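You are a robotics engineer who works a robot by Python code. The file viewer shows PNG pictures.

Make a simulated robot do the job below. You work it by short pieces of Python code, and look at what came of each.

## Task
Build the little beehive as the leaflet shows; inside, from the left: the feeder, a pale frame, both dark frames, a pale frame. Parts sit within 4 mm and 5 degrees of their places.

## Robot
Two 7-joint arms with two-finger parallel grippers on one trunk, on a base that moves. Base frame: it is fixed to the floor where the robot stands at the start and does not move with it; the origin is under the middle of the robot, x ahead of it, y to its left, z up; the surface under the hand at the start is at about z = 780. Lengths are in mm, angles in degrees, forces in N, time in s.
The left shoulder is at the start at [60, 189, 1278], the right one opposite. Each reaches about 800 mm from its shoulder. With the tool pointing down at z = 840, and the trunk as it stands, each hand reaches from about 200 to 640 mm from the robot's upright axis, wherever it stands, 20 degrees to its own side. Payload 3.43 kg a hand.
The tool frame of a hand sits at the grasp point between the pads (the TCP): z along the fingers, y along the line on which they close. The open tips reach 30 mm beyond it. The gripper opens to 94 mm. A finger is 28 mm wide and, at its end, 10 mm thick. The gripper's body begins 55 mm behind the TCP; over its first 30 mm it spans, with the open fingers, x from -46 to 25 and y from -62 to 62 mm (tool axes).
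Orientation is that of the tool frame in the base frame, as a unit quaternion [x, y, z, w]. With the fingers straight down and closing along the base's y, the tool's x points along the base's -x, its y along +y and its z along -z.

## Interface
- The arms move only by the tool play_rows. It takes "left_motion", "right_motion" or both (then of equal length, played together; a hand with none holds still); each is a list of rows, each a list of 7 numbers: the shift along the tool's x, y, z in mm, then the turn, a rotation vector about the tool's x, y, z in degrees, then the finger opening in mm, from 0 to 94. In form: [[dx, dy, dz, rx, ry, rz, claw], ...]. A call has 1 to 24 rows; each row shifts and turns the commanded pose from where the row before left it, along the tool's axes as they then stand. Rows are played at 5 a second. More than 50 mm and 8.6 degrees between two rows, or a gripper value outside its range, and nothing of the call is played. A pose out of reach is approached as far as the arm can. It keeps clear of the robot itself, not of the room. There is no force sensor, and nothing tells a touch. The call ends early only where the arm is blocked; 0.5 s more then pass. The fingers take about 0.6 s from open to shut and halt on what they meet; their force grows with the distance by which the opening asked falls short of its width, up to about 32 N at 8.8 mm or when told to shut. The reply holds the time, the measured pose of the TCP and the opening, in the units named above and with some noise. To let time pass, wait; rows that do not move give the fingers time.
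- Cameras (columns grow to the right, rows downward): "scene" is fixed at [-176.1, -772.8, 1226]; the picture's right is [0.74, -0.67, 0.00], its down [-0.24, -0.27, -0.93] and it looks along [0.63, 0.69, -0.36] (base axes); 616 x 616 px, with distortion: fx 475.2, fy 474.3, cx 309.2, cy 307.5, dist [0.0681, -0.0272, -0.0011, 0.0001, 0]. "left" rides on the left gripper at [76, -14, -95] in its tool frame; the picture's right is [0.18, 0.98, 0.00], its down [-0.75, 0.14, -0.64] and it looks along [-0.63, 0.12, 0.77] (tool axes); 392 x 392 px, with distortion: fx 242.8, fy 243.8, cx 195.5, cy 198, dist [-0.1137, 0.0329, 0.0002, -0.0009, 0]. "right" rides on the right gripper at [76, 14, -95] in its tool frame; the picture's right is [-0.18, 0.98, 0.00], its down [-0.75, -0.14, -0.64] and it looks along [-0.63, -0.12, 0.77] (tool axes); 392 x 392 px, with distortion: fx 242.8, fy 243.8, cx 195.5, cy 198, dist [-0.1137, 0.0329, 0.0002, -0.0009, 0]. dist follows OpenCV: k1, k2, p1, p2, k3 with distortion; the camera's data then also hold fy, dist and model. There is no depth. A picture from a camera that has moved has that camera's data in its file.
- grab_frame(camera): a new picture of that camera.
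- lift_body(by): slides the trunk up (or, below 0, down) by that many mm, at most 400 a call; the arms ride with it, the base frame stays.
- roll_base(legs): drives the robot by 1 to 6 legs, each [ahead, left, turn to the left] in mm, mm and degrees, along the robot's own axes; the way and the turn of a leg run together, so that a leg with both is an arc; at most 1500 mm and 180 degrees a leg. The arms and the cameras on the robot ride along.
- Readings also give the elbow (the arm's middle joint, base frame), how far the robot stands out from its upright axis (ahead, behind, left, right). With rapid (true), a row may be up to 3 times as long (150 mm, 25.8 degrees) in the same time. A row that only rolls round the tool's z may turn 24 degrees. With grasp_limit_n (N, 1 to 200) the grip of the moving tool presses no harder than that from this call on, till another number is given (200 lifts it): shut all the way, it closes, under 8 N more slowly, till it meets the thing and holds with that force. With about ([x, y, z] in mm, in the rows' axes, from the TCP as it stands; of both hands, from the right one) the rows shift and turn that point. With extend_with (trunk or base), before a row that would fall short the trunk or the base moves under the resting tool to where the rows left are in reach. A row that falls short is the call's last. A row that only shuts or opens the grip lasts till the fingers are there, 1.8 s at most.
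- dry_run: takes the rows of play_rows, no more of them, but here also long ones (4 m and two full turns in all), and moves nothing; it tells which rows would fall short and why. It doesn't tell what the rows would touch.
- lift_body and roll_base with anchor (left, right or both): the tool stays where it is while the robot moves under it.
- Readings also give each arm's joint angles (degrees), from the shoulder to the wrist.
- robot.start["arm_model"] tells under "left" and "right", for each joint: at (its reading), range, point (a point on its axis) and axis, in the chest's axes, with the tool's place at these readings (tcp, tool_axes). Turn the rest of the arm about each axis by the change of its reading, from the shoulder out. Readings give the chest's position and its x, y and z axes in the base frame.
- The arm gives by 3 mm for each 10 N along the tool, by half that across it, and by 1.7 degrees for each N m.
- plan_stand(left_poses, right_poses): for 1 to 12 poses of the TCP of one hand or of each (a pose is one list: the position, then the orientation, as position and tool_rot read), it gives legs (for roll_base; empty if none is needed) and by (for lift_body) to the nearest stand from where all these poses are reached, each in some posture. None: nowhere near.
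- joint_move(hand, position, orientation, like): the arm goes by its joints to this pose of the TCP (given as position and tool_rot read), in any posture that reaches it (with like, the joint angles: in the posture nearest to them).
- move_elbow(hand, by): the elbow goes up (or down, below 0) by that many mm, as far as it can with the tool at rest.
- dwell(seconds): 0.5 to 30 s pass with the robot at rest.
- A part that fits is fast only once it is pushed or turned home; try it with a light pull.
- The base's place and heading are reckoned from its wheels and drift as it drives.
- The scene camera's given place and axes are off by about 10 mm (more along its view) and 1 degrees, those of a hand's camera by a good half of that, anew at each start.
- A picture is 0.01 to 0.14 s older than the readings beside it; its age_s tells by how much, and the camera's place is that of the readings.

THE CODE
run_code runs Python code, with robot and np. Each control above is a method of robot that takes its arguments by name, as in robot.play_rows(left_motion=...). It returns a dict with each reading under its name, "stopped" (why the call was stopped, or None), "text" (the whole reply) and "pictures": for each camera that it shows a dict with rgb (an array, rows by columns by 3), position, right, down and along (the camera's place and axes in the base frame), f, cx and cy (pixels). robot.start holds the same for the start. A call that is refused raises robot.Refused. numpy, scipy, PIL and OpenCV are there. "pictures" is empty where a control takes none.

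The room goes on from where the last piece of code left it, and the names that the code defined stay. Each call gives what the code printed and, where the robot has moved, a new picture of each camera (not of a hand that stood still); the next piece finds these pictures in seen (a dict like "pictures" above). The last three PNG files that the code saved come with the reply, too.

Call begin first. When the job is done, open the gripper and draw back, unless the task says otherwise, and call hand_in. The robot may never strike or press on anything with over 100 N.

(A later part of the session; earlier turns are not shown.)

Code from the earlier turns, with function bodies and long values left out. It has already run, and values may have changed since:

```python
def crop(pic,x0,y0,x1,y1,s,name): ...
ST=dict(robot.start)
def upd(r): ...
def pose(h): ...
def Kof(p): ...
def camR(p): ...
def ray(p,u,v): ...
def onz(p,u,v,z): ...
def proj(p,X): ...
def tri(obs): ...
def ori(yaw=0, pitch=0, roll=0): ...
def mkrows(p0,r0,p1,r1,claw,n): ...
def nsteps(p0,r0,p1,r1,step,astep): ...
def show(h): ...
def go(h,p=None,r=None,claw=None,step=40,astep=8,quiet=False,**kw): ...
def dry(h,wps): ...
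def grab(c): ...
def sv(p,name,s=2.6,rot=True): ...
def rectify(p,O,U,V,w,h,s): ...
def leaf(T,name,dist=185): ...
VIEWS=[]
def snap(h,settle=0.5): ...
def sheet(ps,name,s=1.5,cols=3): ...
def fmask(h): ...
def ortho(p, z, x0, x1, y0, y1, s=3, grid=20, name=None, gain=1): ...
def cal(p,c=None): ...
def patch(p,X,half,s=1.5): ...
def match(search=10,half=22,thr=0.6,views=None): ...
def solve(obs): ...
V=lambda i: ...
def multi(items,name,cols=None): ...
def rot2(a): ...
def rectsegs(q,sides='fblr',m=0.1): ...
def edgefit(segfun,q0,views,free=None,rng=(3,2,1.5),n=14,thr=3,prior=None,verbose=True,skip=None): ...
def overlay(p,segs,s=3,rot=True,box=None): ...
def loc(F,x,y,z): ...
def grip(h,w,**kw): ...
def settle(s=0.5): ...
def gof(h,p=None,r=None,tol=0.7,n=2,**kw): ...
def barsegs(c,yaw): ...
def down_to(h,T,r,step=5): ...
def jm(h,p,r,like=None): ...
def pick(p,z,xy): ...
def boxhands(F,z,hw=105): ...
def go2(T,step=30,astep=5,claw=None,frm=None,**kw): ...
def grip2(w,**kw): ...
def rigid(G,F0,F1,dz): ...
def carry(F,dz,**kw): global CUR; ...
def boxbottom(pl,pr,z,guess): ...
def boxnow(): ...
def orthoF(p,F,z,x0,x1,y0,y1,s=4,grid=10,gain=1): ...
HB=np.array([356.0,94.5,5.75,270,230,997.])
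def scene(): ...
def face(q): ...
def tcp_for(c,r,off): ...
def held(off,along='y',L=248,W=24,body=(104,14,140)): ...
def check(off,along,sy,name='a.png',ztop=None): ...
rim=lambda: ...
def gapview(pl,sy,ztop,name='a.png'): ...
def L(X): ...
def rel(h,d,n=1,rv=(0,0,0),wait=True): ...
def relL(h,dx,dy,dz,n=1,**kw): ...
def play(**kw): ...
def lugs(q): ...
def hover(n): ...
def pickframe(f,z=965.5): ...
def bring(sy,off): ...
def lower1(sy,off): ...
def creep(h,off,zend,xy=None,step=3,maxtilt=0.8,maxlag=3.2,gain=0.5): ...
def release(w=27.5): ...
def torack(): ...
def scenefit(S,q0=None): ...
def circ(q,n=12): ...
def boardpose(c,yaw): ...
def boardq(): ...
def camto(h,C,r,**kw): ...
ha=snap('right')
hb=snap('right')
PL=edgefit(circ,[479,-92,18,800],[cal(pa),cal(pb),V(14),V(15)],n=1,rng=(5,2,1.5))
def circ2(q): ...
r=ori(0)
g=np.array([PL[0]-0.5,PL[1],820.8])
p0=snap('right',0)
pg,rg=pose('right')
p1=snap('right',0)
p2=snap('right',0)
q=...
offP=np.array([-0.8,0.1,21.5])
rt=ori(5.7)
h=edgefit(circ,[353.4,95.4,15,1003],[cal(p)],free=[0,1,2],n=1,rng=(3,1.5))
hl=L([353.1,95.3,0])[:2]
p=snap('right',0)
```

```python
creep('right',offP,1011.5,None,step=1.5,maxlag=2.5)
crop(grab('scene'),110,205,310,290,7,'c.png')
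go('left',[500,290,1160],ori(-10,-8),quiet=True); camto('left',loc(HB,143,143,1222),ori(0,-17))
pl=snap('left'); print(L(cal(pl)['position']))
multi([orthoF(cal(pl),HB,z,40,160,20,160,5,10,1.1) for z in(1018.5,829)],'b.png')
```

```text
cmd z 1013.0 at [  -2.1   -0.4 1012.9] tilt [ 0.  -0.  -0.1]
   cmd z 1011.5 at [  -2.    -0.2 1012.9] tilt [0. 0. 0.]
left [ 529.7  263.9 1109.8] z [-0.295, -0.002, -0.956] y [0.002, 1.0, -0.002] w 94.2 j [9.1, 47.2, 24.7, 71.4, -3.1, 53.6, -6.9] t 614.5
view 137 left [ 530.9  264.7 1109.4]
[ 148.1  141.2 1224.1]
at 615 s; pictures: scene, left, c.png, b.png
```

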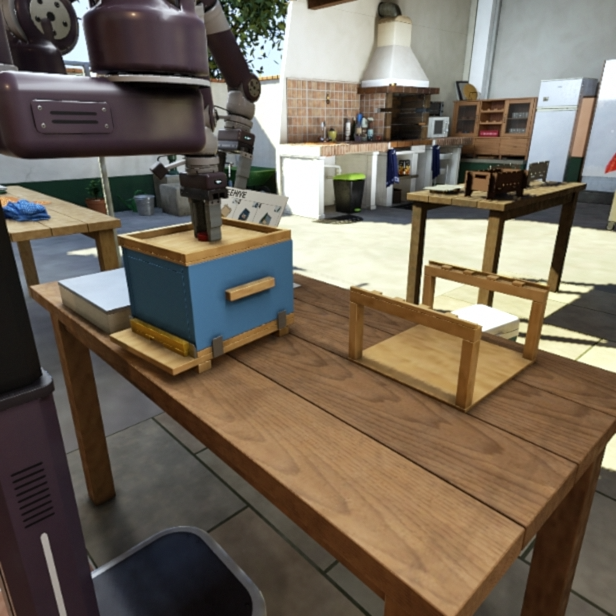

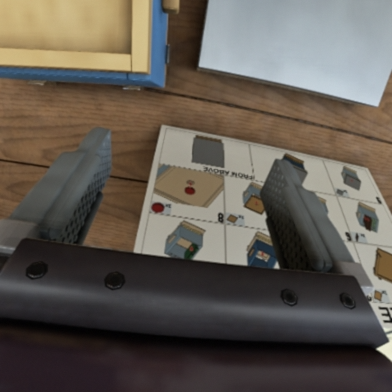

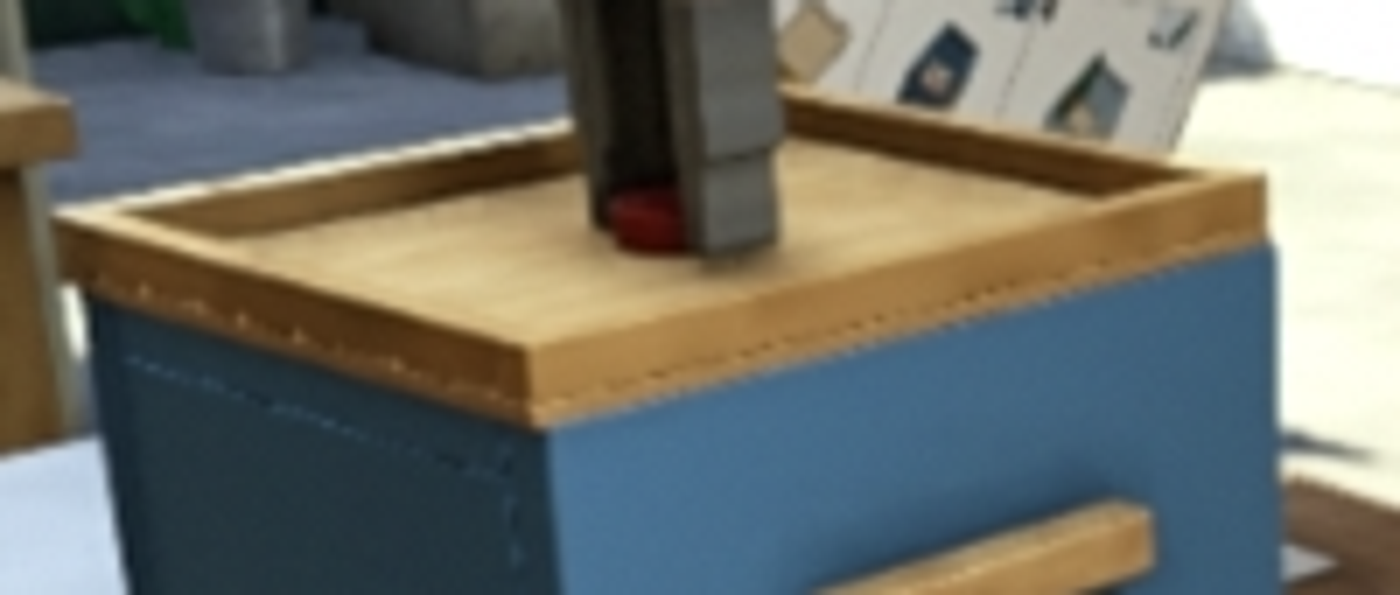

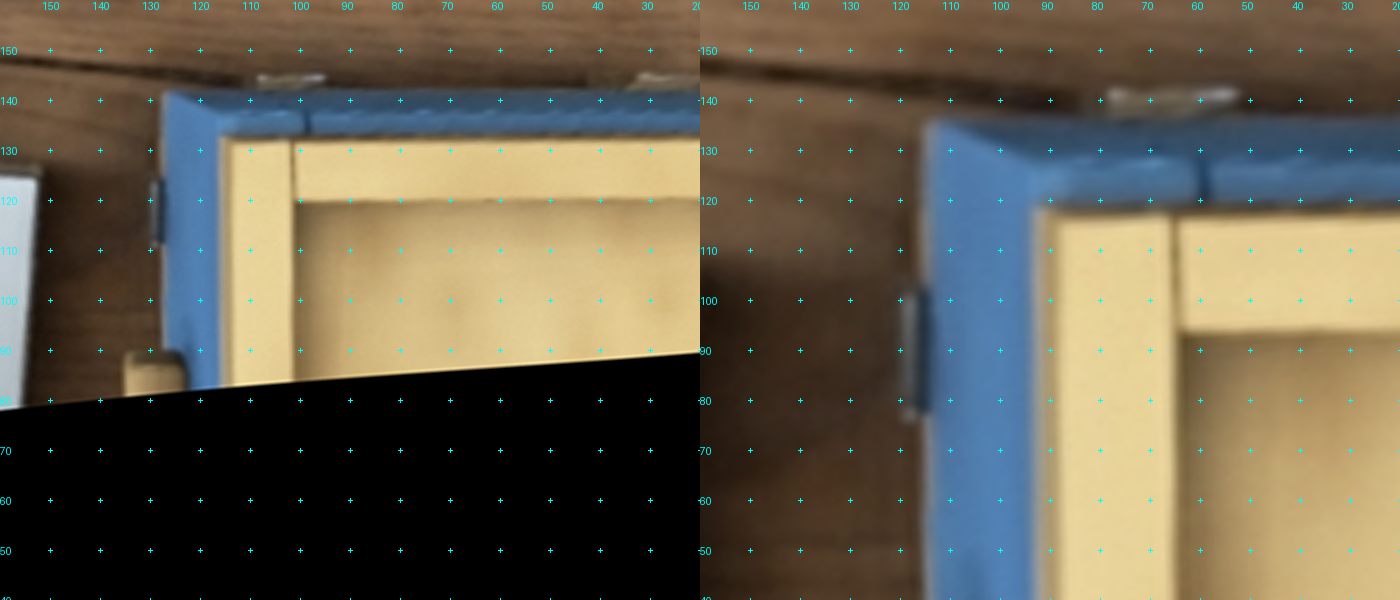

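```python
def boardoff(pl):
    p=cal(pl)
    a=edgefit(lambda q:[(loc(HB,q[0],25,1018.5),loc(HB,q[0],95,1018.5)),(loc(HB,92,q[1],1018.5),loc(HB,118,q[1],1018.5))],[121,101],[p],rng=(3,1.5),n=12,verbose=False)
    b=edgefit(lambda q:[(loc(HB,q[0],-20,829),loc(HB,q[0],45,829)),(loc(HB,112,q[1],829),loc(HB,132,q[1],829))],[135.5,114.5],[p],rng=(2,1.5),n=12,verbose=False)
    print('board inner edges',a,'box bottom',b,'-> offset',np.array([a[0]+12-b[0],a[1]+12-b[1]]))
boardoff(V(126) and VIEWS[126]); boardoff(pl)
rel('right',[0,0,2]); check(offP,'x',0)
relL('right',3.5,0,0,3); check(offP,'x',0)
pl=snap('left',0); boardoff(pl)
multi([orthoF(cal(pl),HB,z,80,160,20,160,5,10,1.1) for z in(1018.5,829)],'b.png'); crop(grab('scene'),110,205,310,290,7,'c.png')
```

```text
board inner edges [122.6 101.7] box bottom [135. 116.] -> offset [-0.4 -2.3]
board inner edges [120.3 101.7] box bottom [137.  115.9] -> offset [-4.6 -2.3]
held centre local [-2.4  0.3] z 1013.5033478407767
held centre local [ 0.1 -0.8] z 1013.5016309427301
view 138 left [ 530.9  264.8 1109.4]
board inner edges [121.8 101.6] box bottom [136.9 115.9] -> offset [-3.1 -2.2]
at 617 s; pictures: scene, b.png, c.png
```

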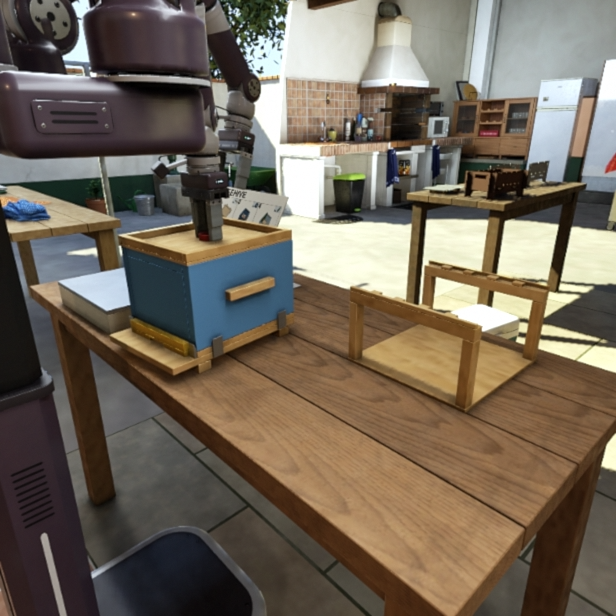

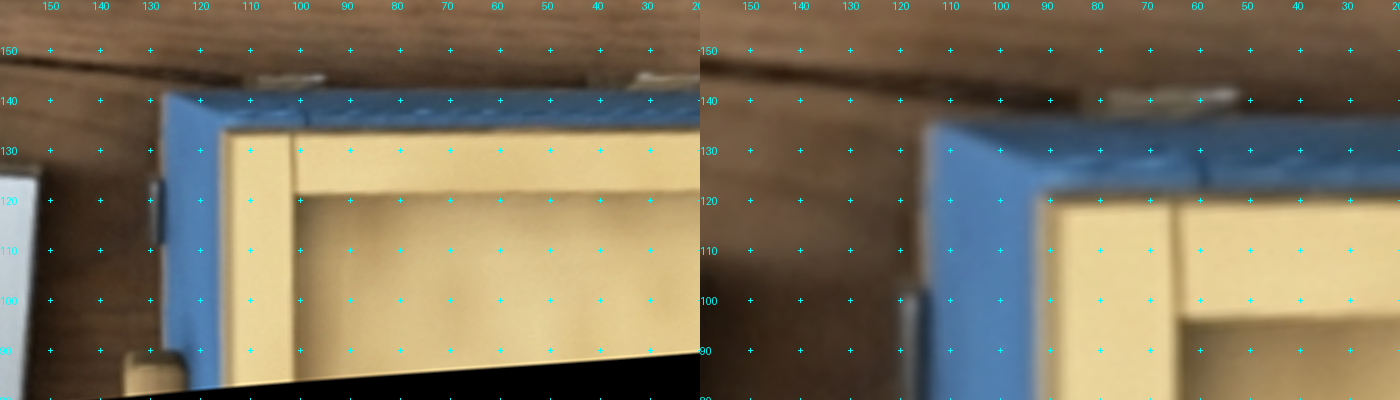

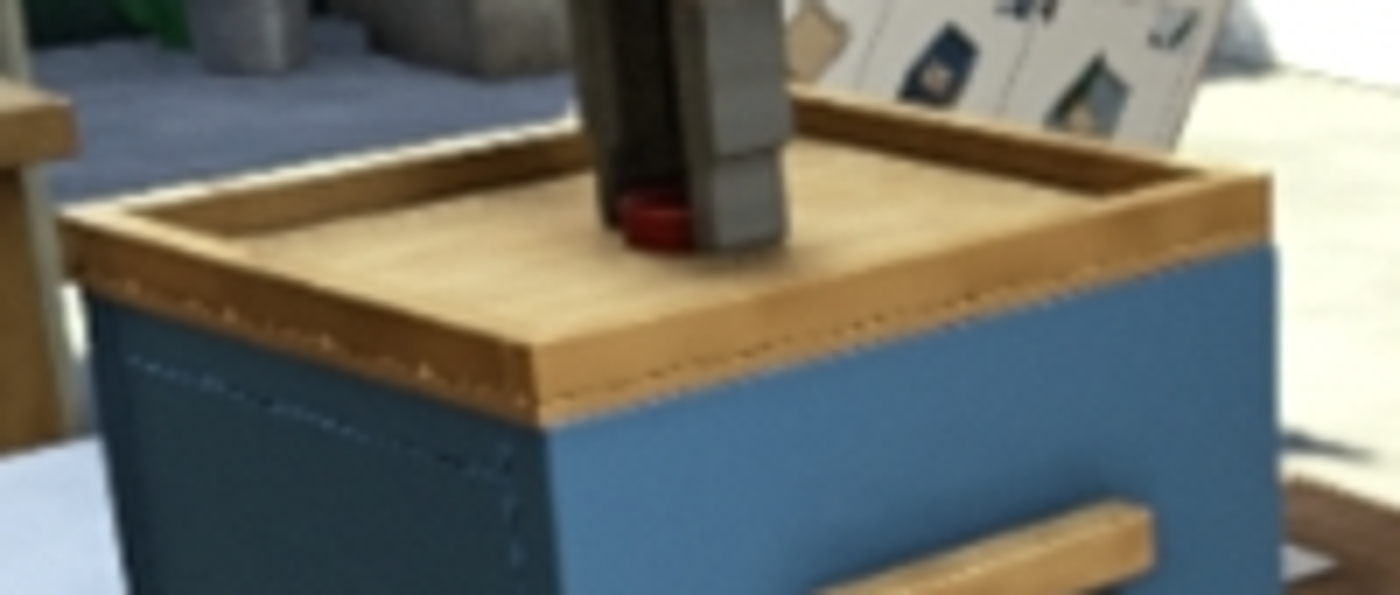

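```python
relL('right',2.6,0.3,0,3); check(offP,'x',0)
pl=snap('left',0); boardoff(pl)
multi([orthoF(cal(pl),HB,z,80,160,20,160,5,10,1.1) for z in(1018.5,829)],'b.png'); crop(grab('scene'),110,205,310,290,7,'c.png')
```

```text
held centre local [ 2.9 -0.5] z 1013.0016309427301
view 139 left [ 530.9  264.9 1109.4]
board inner edges [121.  101.6] box bottom [136.9 115.8] -> offset [-3.9 -2.2]
at 619 s; pictures: scene, b.png, c.png
```

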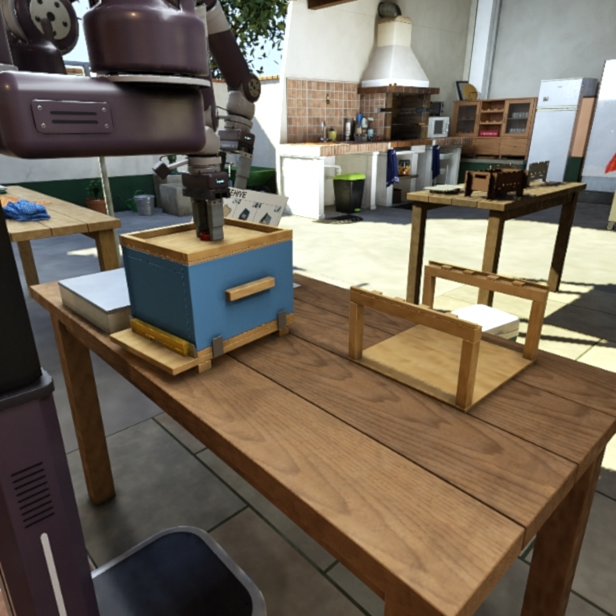

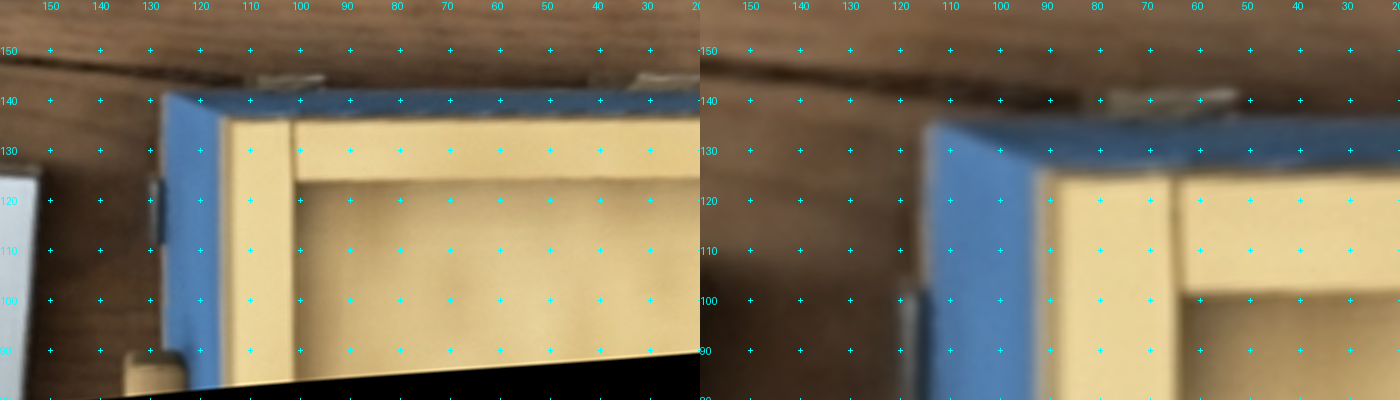

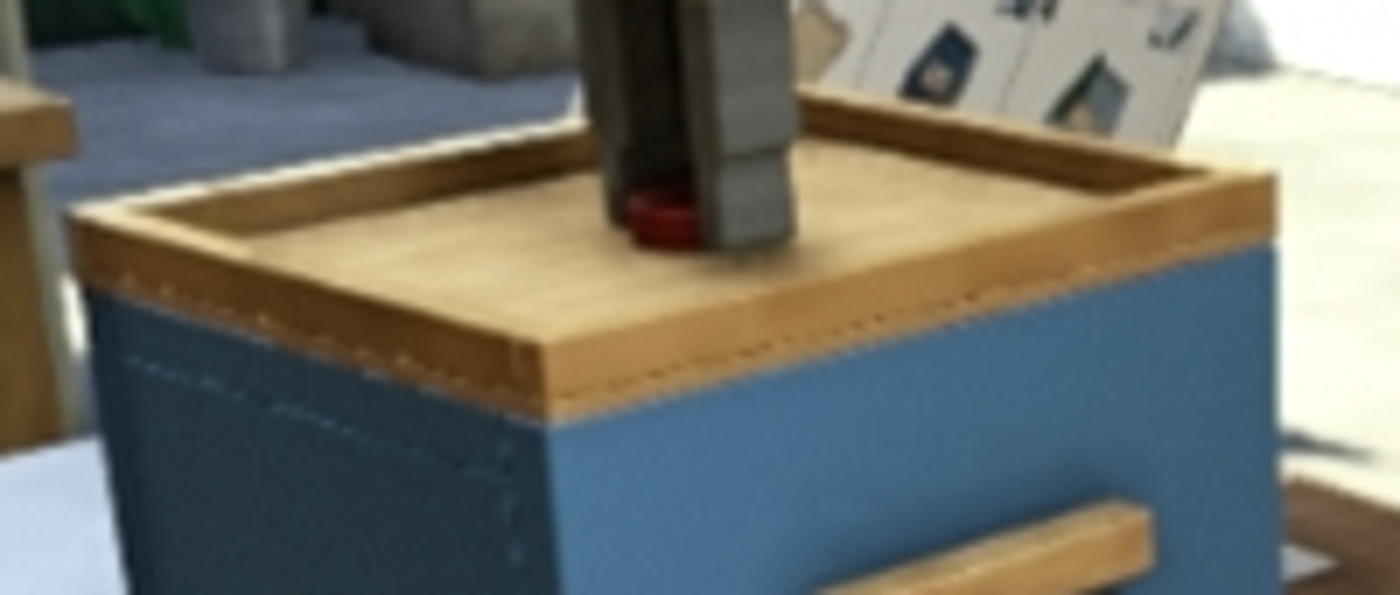

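```python
relL('right',-0.6,0,0)
grip('right',54,grasp_limit_n=200); settle(); rel('right',[0,0,25],5)
go('left',[470,380,1160],ori(-10,-5),quiet=True)
go('right',loc(HB,-10,-12,1130),ori(5.7,-10),claw=94); ha=snap('right')
go('right',loc(HB,0,-60,1090),ori(95.7,5)); hb=snap('right')
q=edgefit(circ,[355,95,18.7,1014],[cal(ha),cal(hb)],n=1,rng=(4,2,1.5))
CB=edgefit(rectsegs,[*HB[:3],270,230,1018.5],[cal(ha),cal(hb)],free=[0,1,2,5],rng=(2.5,1.5),n=24)
multi([overlay(cal(p),circ2(q),2) for p in(ha,hb)],'a.png'); crop(grab('scene'),110,205,310,290,7,'c.png')
```

```text
right [ 357.2   95.7 1034.7] z [0.002, -0.002, -1.0] y [-0.098, 0.995, -0.002] w 54.1 j [-51.1, 29.7, 60.2, 69.8, -0.4, 20.2, 45.9] t 620.1
right [ 343.7   81.5 1129.7] z [-0.165, -0.011, -0.986] y [-0.104, 0.995, 0.007] w 94.1 j [-47.3, 15.7, 55.2, 79.4, 10.8, 37.1, 32.2] t 624.8
view 140 right [ 343.6   81.3 1129.7]
right [ 359.2   36.2 1089.3] z [-0.013, 0.087, -0.996] y [-0.994, -0.106, 0.004] w 94.1 j [-41.4, 6.9, 69.2, 82.6, 12.8, 18.8, -66.6] t 628.2
view 141 right [ 359.2   36.5 1089.4]
[354.86, 95.13, 18.42, 1016.65] n 21 med px 0.1
[353.99, 95.41, 6.21, 270.0, 230.0, 1018.68] n 58 med px 0.19
at 629 s; pictures: scene, right, left, a.png, c.png
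```

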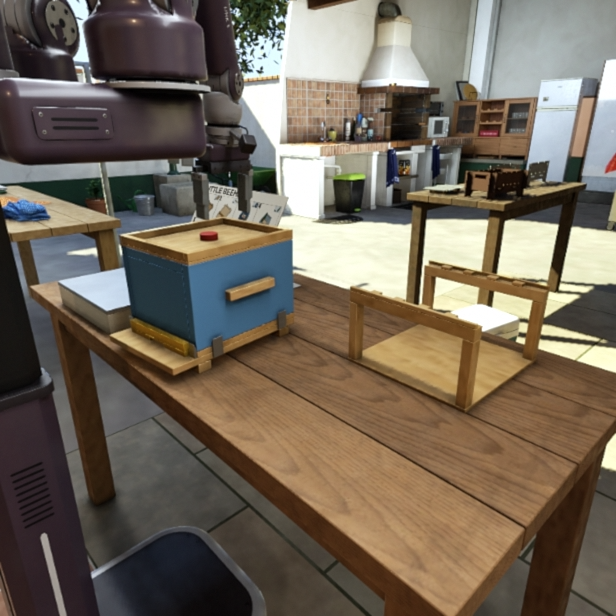

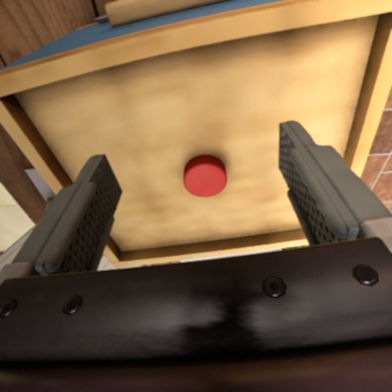

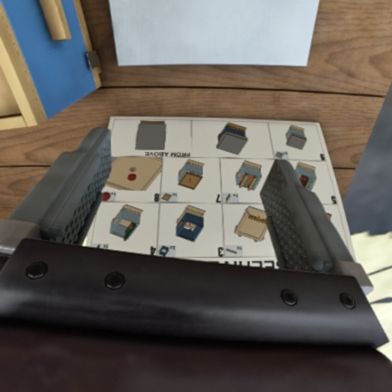

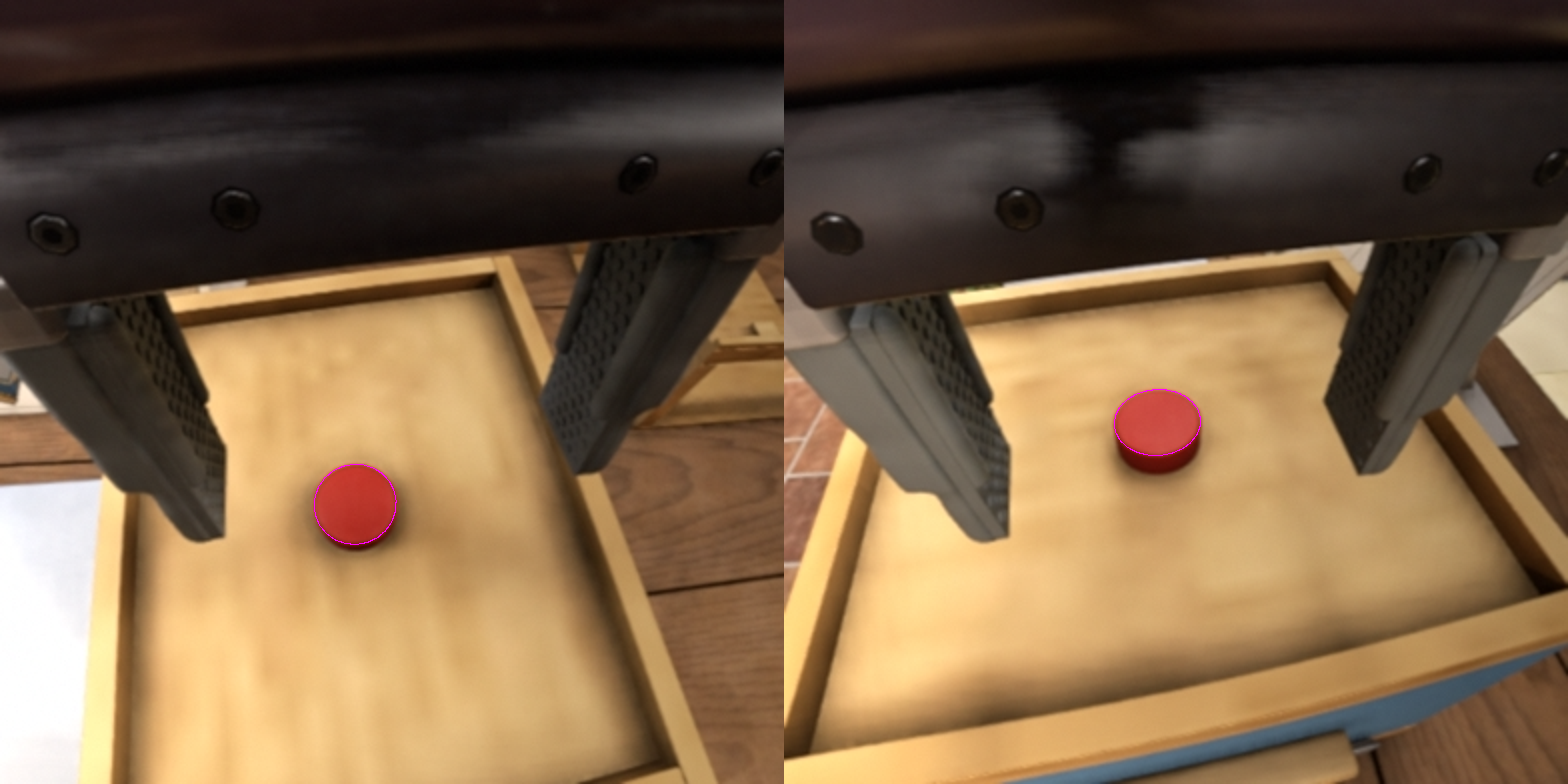

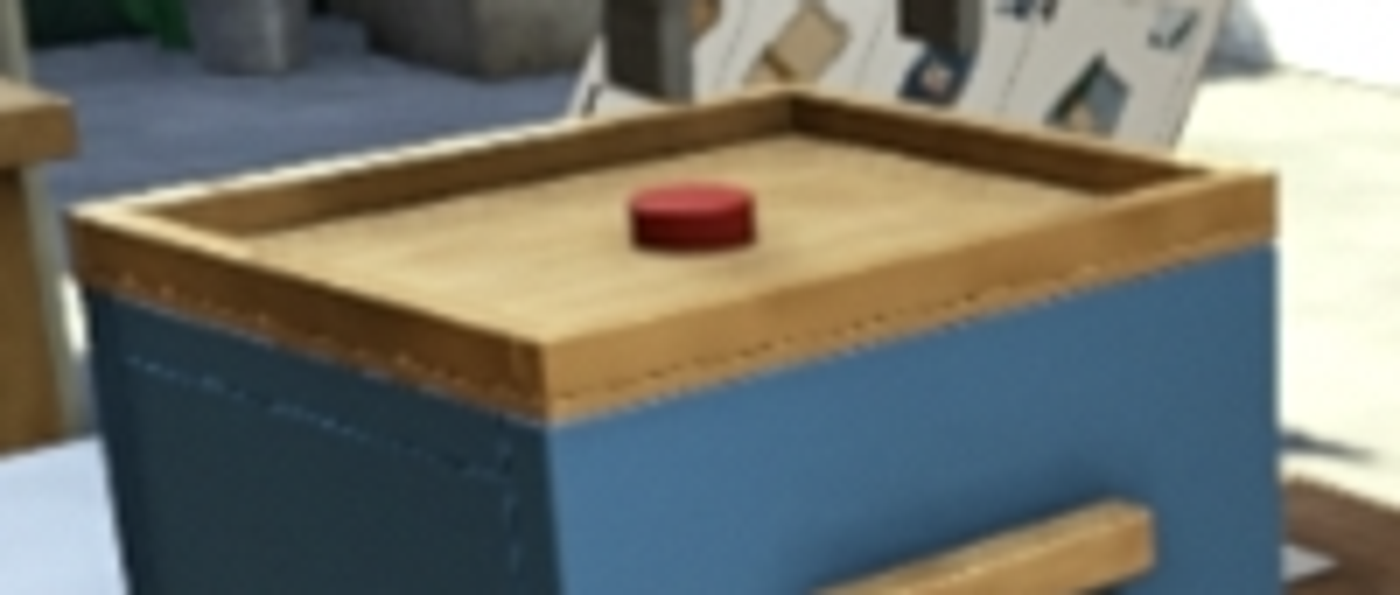

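```python
import inspect
print(pose('left'),pose('right'))
p=robot.grab_frame(camera='scene')
print(p.keys())
```

```text
(array([ 466.6,  381.7, 1160.4]), Rotation.from_matrix(array([[-1. ,  0.2, -0.1],
                            [ 0.2,  1. ,  0. ],
                            [ 0.1, -0. , -1. ]]))) (array([ 359.2,   36.5, 1089.4]), Rotation.from_matrix(array([[ 0.1, -1. , -0. ],
                            [-1. , -0.1,  0.1],
                            [-0.1, -0. , -1. ]])))
dict_keys(['stopped', 'text', 'taken', 'pictures'])
at 629 s; pictures: none, as the robot has not moved
```

```python
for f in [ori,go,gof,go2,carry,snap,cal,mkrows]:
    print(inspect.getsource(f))
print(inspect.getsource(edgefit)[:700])
print({k:v for k,v in ST.items() if k not in('pictures','text')})
sc=scene(); sv(sc,'a.png',1.8,False)
pl=snap('left'); pr=snap('right'); 
sv(V(len(VIEWS)-2),'b.png'); sv(V(len(VIEWS)-1),'c.png')
```

```text
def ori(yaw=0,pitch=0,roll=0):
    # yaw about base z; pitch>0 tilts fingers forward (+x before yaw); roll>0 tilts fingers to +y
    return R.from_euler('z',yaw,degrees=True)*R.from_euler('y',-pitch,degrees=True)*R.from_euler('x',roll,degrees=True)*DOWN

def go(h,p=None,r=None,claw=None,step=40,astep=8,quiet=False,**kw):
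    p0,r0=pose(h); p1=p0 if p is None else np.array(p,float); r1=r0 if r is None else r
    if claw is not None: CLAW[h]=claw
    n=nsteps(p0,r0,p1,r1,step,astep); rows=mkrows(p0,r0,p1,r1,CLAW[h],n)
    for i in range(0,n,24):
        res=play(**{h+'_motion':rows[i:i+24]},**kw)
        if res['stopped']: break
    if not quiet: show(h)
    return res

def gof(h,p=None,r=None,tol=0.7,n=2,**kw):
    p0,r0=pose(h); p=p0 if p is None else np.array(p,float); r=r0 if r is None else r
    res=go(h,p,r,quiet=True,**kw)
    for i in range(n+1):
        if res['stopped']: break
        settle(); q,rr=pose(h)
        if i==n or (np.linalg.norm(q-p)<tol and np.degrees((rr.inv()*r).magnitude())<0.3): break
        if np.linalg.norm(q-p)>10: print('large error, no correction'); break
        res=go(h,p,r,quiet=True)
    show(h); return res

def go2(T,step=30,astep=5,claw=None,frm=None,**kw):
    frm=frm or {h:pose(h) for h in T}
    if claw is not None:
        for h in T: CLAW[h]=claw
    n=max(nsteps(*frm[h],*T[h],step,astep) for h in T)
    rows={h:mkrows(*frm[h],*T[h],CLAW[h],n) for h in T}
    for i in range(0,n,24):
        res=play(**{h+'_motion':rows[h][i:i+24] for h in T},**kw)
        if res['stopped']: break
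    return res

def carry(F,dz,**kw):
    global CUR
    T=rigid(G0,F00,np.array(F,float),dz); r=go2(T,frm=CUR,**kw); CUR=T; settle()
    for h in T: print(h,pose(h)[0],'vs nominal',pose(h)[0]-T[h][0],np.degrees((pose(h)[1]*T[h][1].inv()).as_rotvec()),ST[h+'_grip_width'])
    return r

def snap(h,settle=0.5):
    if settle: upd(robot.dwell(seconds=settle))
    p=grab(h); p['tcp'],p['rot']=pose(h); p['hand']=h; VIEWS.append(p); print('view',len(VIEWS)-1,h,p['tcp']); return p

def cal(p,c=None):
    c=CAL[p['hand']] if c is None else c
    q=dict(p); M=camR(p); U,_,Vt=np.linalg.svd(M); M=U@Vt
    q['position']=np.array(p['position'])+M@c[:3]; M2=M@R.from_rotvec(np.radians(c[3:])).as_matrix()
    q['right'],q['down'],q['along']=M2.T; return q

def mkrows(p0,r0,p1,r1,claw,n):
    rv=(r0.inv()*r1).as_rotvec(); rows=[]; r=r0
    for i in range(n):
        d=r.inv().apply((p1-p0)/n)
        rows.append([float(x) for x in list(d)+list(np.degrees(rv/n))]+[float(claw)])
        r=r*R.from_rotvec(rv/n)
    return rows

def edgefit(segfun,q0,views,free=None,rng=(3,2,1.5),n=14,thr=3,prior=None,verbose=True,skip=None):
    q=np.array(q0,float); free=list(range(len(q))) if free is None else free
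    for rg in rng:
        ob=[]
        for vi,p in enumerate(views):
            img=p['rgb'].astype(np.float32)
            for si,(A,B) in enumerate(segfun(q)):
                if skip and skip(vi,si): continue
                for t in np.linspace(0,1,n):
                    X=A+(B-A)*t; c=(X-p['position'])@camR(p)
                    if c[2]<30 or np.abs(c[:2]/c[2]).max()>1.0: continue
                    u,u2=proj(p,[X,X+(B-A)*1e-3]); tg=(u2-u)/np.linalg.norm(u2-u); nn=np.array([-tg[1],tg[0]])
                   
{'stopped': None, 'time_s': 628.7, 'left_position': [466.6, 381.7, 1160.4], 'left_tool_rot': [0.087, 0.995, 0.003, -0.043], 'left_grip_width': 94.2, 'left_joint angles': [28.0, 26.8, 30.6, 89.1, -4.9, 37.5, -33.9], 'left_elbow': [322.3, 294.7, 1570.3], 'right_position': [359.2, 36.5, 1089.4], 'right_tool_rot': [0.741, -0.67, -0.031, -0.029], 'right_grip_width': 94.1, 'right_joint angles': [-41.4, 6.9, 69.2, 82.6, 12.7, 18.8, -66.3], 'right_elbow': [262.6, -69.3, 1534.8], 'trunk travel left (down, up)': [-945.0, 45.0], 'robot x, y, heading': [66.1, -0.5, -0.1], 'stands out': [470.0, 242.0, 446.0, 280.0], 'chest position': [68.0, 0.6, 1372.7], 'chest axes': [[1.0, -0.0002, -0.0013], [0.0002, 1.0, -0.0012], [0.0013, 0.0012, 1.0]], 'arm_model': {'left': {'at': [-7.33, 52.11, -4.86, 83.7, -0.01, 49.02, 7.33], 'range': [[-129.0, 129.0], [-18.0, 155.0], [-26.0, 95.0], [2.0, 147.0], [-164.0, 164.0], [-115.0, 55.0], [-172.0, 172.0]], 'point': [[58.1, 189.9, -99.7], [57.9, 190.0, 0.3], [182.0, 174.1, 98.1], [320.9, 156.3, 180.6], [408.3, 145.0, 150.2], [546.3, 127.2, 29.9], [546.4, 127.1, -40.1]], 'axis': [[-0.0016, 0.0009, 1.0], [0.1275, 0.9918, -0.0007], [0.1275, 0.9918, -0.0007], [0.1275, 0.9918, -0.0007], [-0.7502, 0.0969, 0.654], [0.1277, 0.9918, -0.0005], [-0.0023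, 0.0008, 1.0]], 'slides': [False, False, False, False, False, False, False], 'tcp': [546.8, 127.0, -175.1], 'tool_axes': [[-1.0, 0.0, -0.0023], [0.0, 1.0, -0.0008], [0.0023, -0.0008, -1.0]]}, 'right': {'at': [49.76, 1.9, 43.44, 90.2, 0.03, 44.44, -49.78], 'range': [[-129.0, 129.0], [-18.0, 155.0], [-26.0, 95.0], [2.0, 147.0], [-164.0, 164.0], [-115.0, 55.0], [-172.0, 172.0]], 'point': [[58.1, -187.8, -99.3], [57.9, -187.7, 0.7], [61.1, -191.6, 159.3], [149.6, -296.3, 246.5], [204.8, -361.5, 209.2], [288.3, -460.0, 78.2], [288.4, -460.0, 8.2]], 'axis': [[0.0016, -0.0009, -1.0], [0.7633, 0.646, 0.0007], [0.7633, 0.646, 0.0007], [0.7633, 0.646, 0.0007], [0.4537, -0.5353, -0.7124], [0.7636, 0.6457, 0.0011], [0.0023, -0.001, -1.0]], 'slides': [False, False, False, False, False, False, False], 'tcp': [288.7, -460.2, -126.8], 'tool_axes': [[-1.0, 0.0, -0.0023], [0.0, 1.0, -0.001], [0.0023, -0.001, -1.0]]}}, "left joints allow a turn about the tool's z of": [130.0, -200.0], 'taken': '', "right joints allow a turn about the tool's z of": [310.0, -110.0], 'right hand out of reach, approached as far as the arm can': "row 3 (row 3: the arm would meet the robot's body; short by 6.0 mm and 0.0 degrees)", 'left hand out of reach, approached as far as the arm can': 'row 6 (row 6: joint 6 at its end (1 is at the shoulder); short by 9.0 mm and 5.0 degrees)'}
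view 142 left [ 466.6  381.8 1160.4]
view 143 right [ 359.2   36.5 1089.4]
at 630 s; pictures: scene, a.png, b.png, c.png
```

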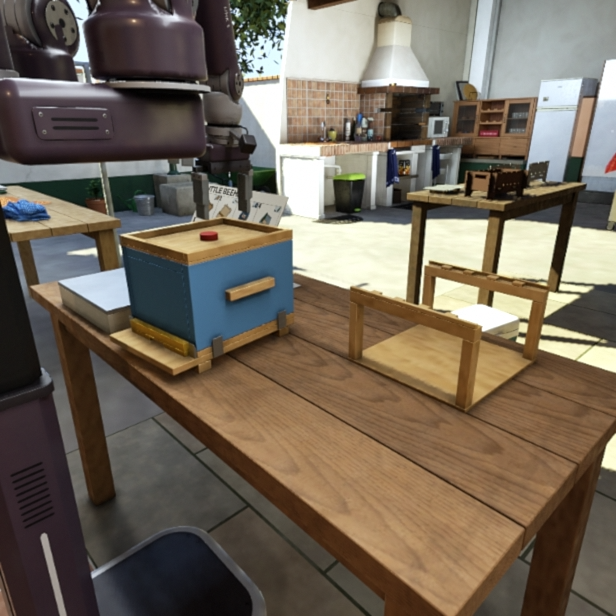

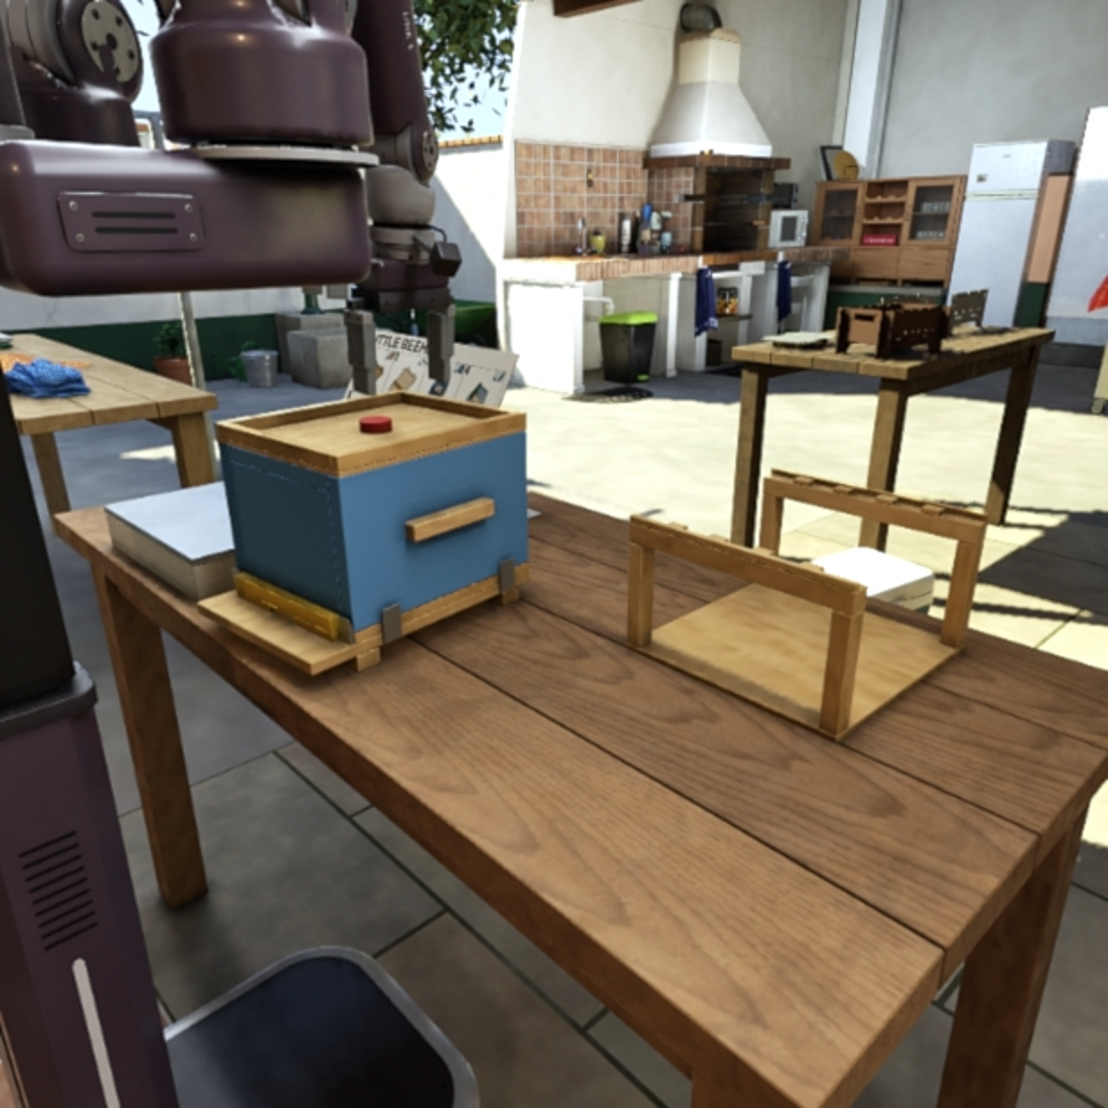

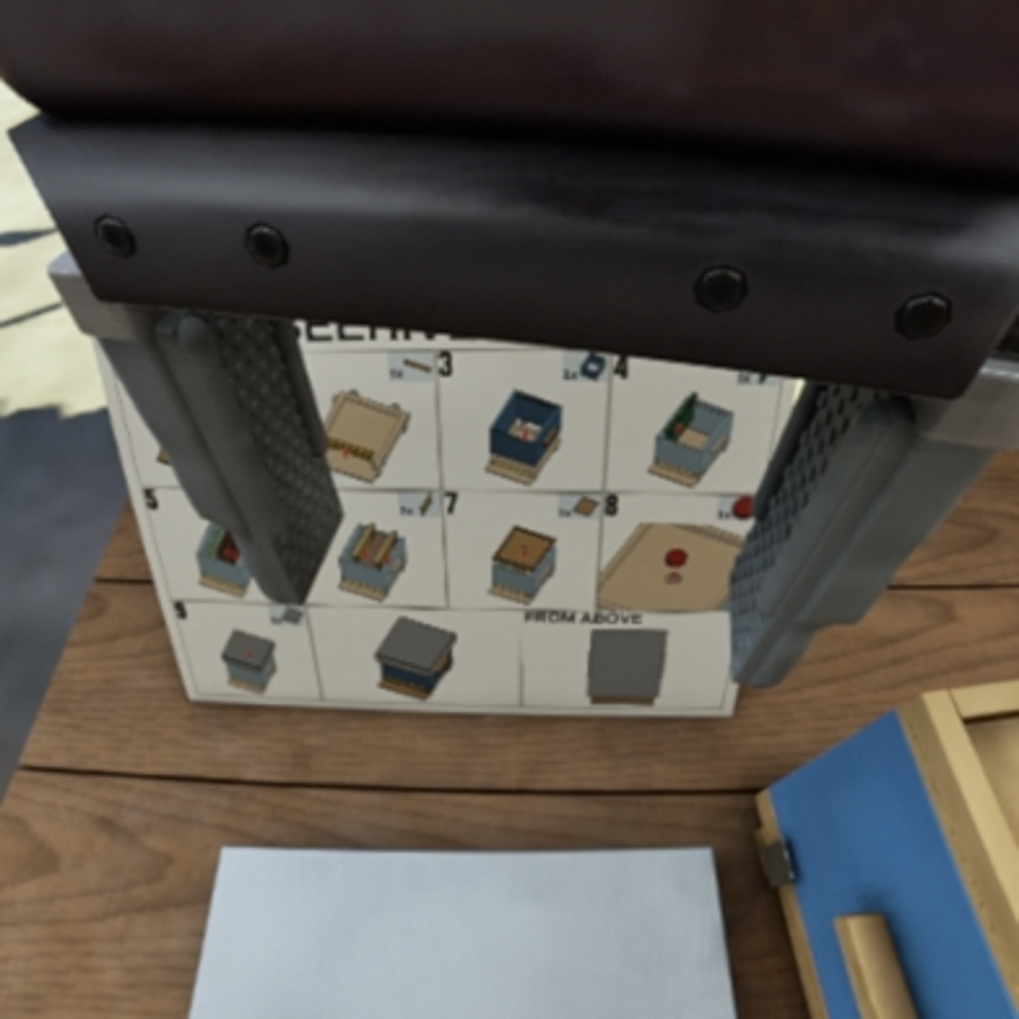

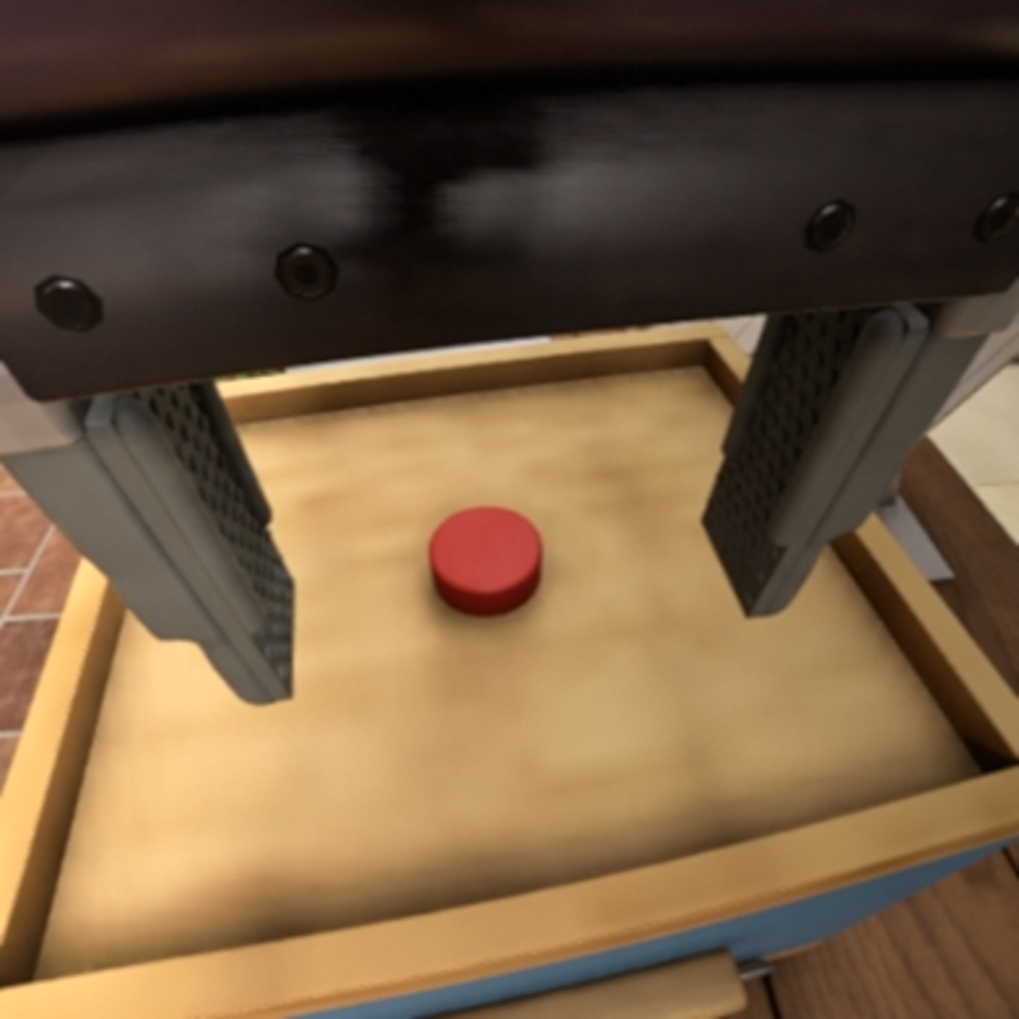

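```python
go('right',[400,-120,1130],ori(60,0))
ids=[]
for p,r in [([420,400,1100],ori(-10,-10)),([340,420,1030],ori(0,-15)),([340,470,1030],ori(-45,-15))]:
    try: go('left',p,r)
    except RuntimeError as e: print(e); show('left')
    snap('left'); ids.append(len(VIEWS)-1)
sheet([V(i) for i in ids],'a.png',s=1.6)
```

```text
right [ 398.3 -121.2 1130. ] z [-0.006, 0.003, -1.0] y [-0.865, 0.502, 0.007] w 94.1 j [-13.7, -2.8, 65.0, 96.6, 0.5, 21.3, -46.7] t 631.3
left [ 420.5  398.2 1097.2] z [-0.173, 0.031, -0.984] y [0.174, 0.985, 0.001] w 94.2 j [31.7, 32.5, 35.3, 88.9, -12.9, 31.4, -30.1] t 632.3
view 144 left [ 420.8  398.6 1097.1]
left [ 338.6  420.8 1032.4] z [-0.254, -0.006, -0.967] y [0.001, 1.0, -0.006] w 94.2 j [41.2, 38.5, 42.2, 87.7, -22.9, 24.7, -19.4] t 633.8
view 145 left [ 338.3  420.5 1032.3]
left [ 342.8  470.7 1030. ] z [-0.189, 0.187, -0.964] y [0.705, 0.709, -0.0] w 94.2 j [43.7, 37.6, 44.7, 85.6, -52.0, 19.7, -38.2] t 636.1
view 146 left [ 342.6  470.2 1030. ]
at 637 s; pictures: scene, right, left, a.png
```

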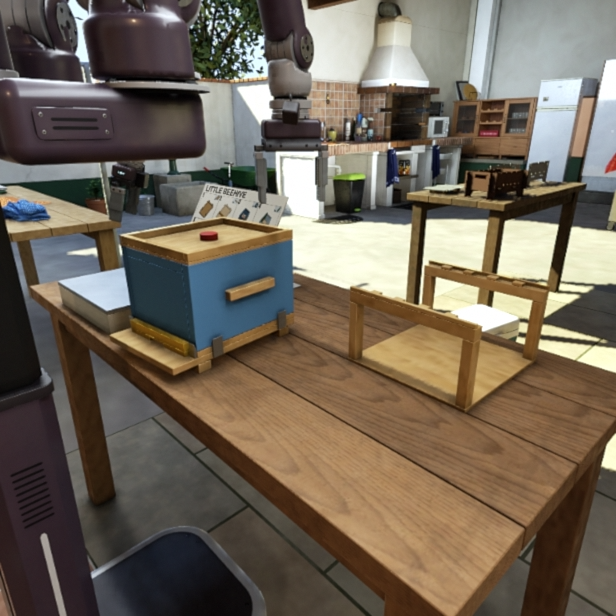

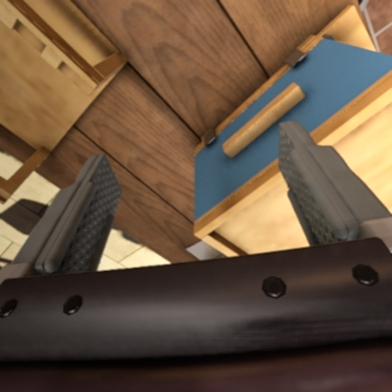

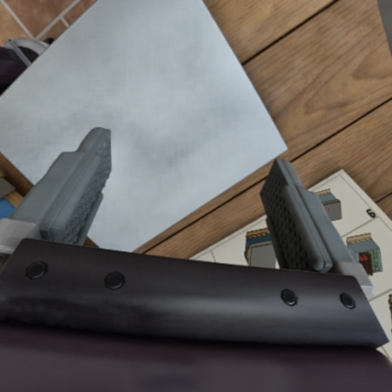

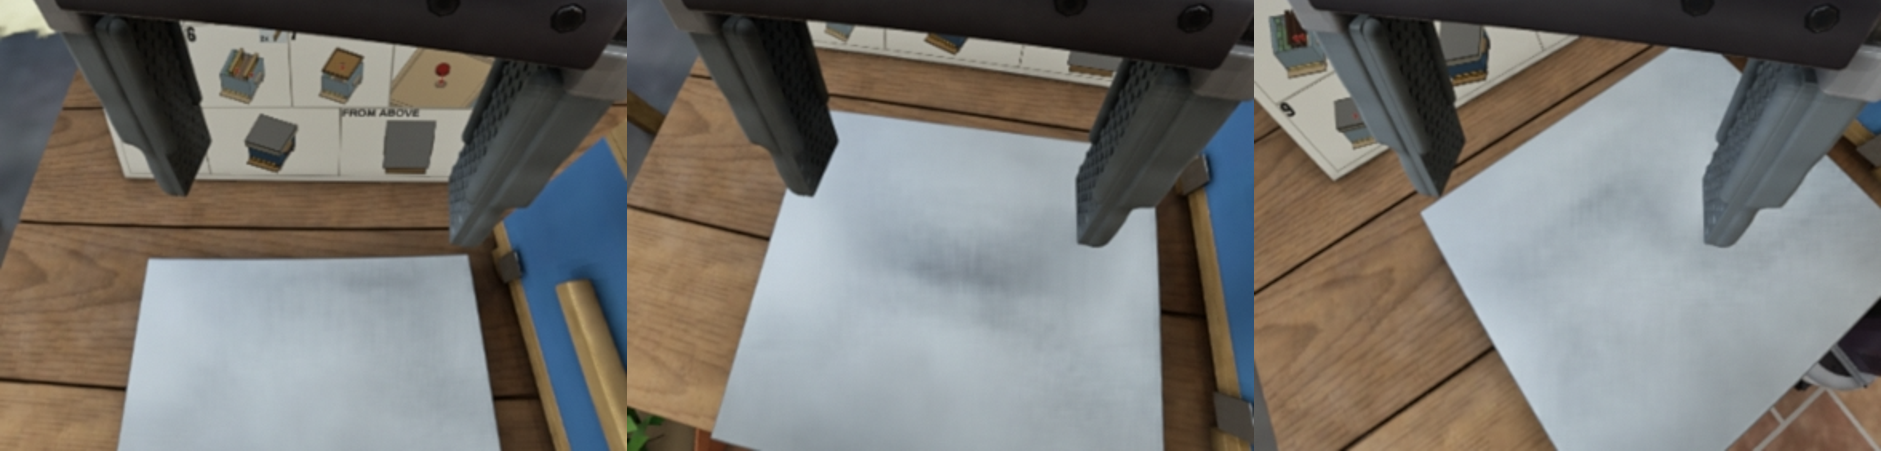

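```python
RF=edgefit(lambda q:rectsegs(q),[312,398,1,295,258,832],[V(i) for i in (142,144,145,146)],rng=(12,8,4,2,1.5))
multi([overlay(V(i),rectsegs(RF),s=1.6) for i in (144,145,146)],'a.png')
dry('left',[([330,620,1000],ori(-75,0)),([330,630,900],ori(-85,15))])
```

```text
[309.06, 395.27, 1.38, 258.96, 259.6, 840.94] n 85 med px 0.29
left hand would fall short: row 2 (row 2: joint 6 at its end (1 is at the shoulder); short by 16.0 mm and 3.0 degrees; no clear posture reaches the last pose from here; it does with the base 71.0 mm ahead and 71.0 to the left; it does with the tool turned by [15.0, 1.0, 0.0] degrees about the base axes; with extend_with the robot looks for a place from which the rows are in reach)
at 637 s; pictures: scene, a.png
```

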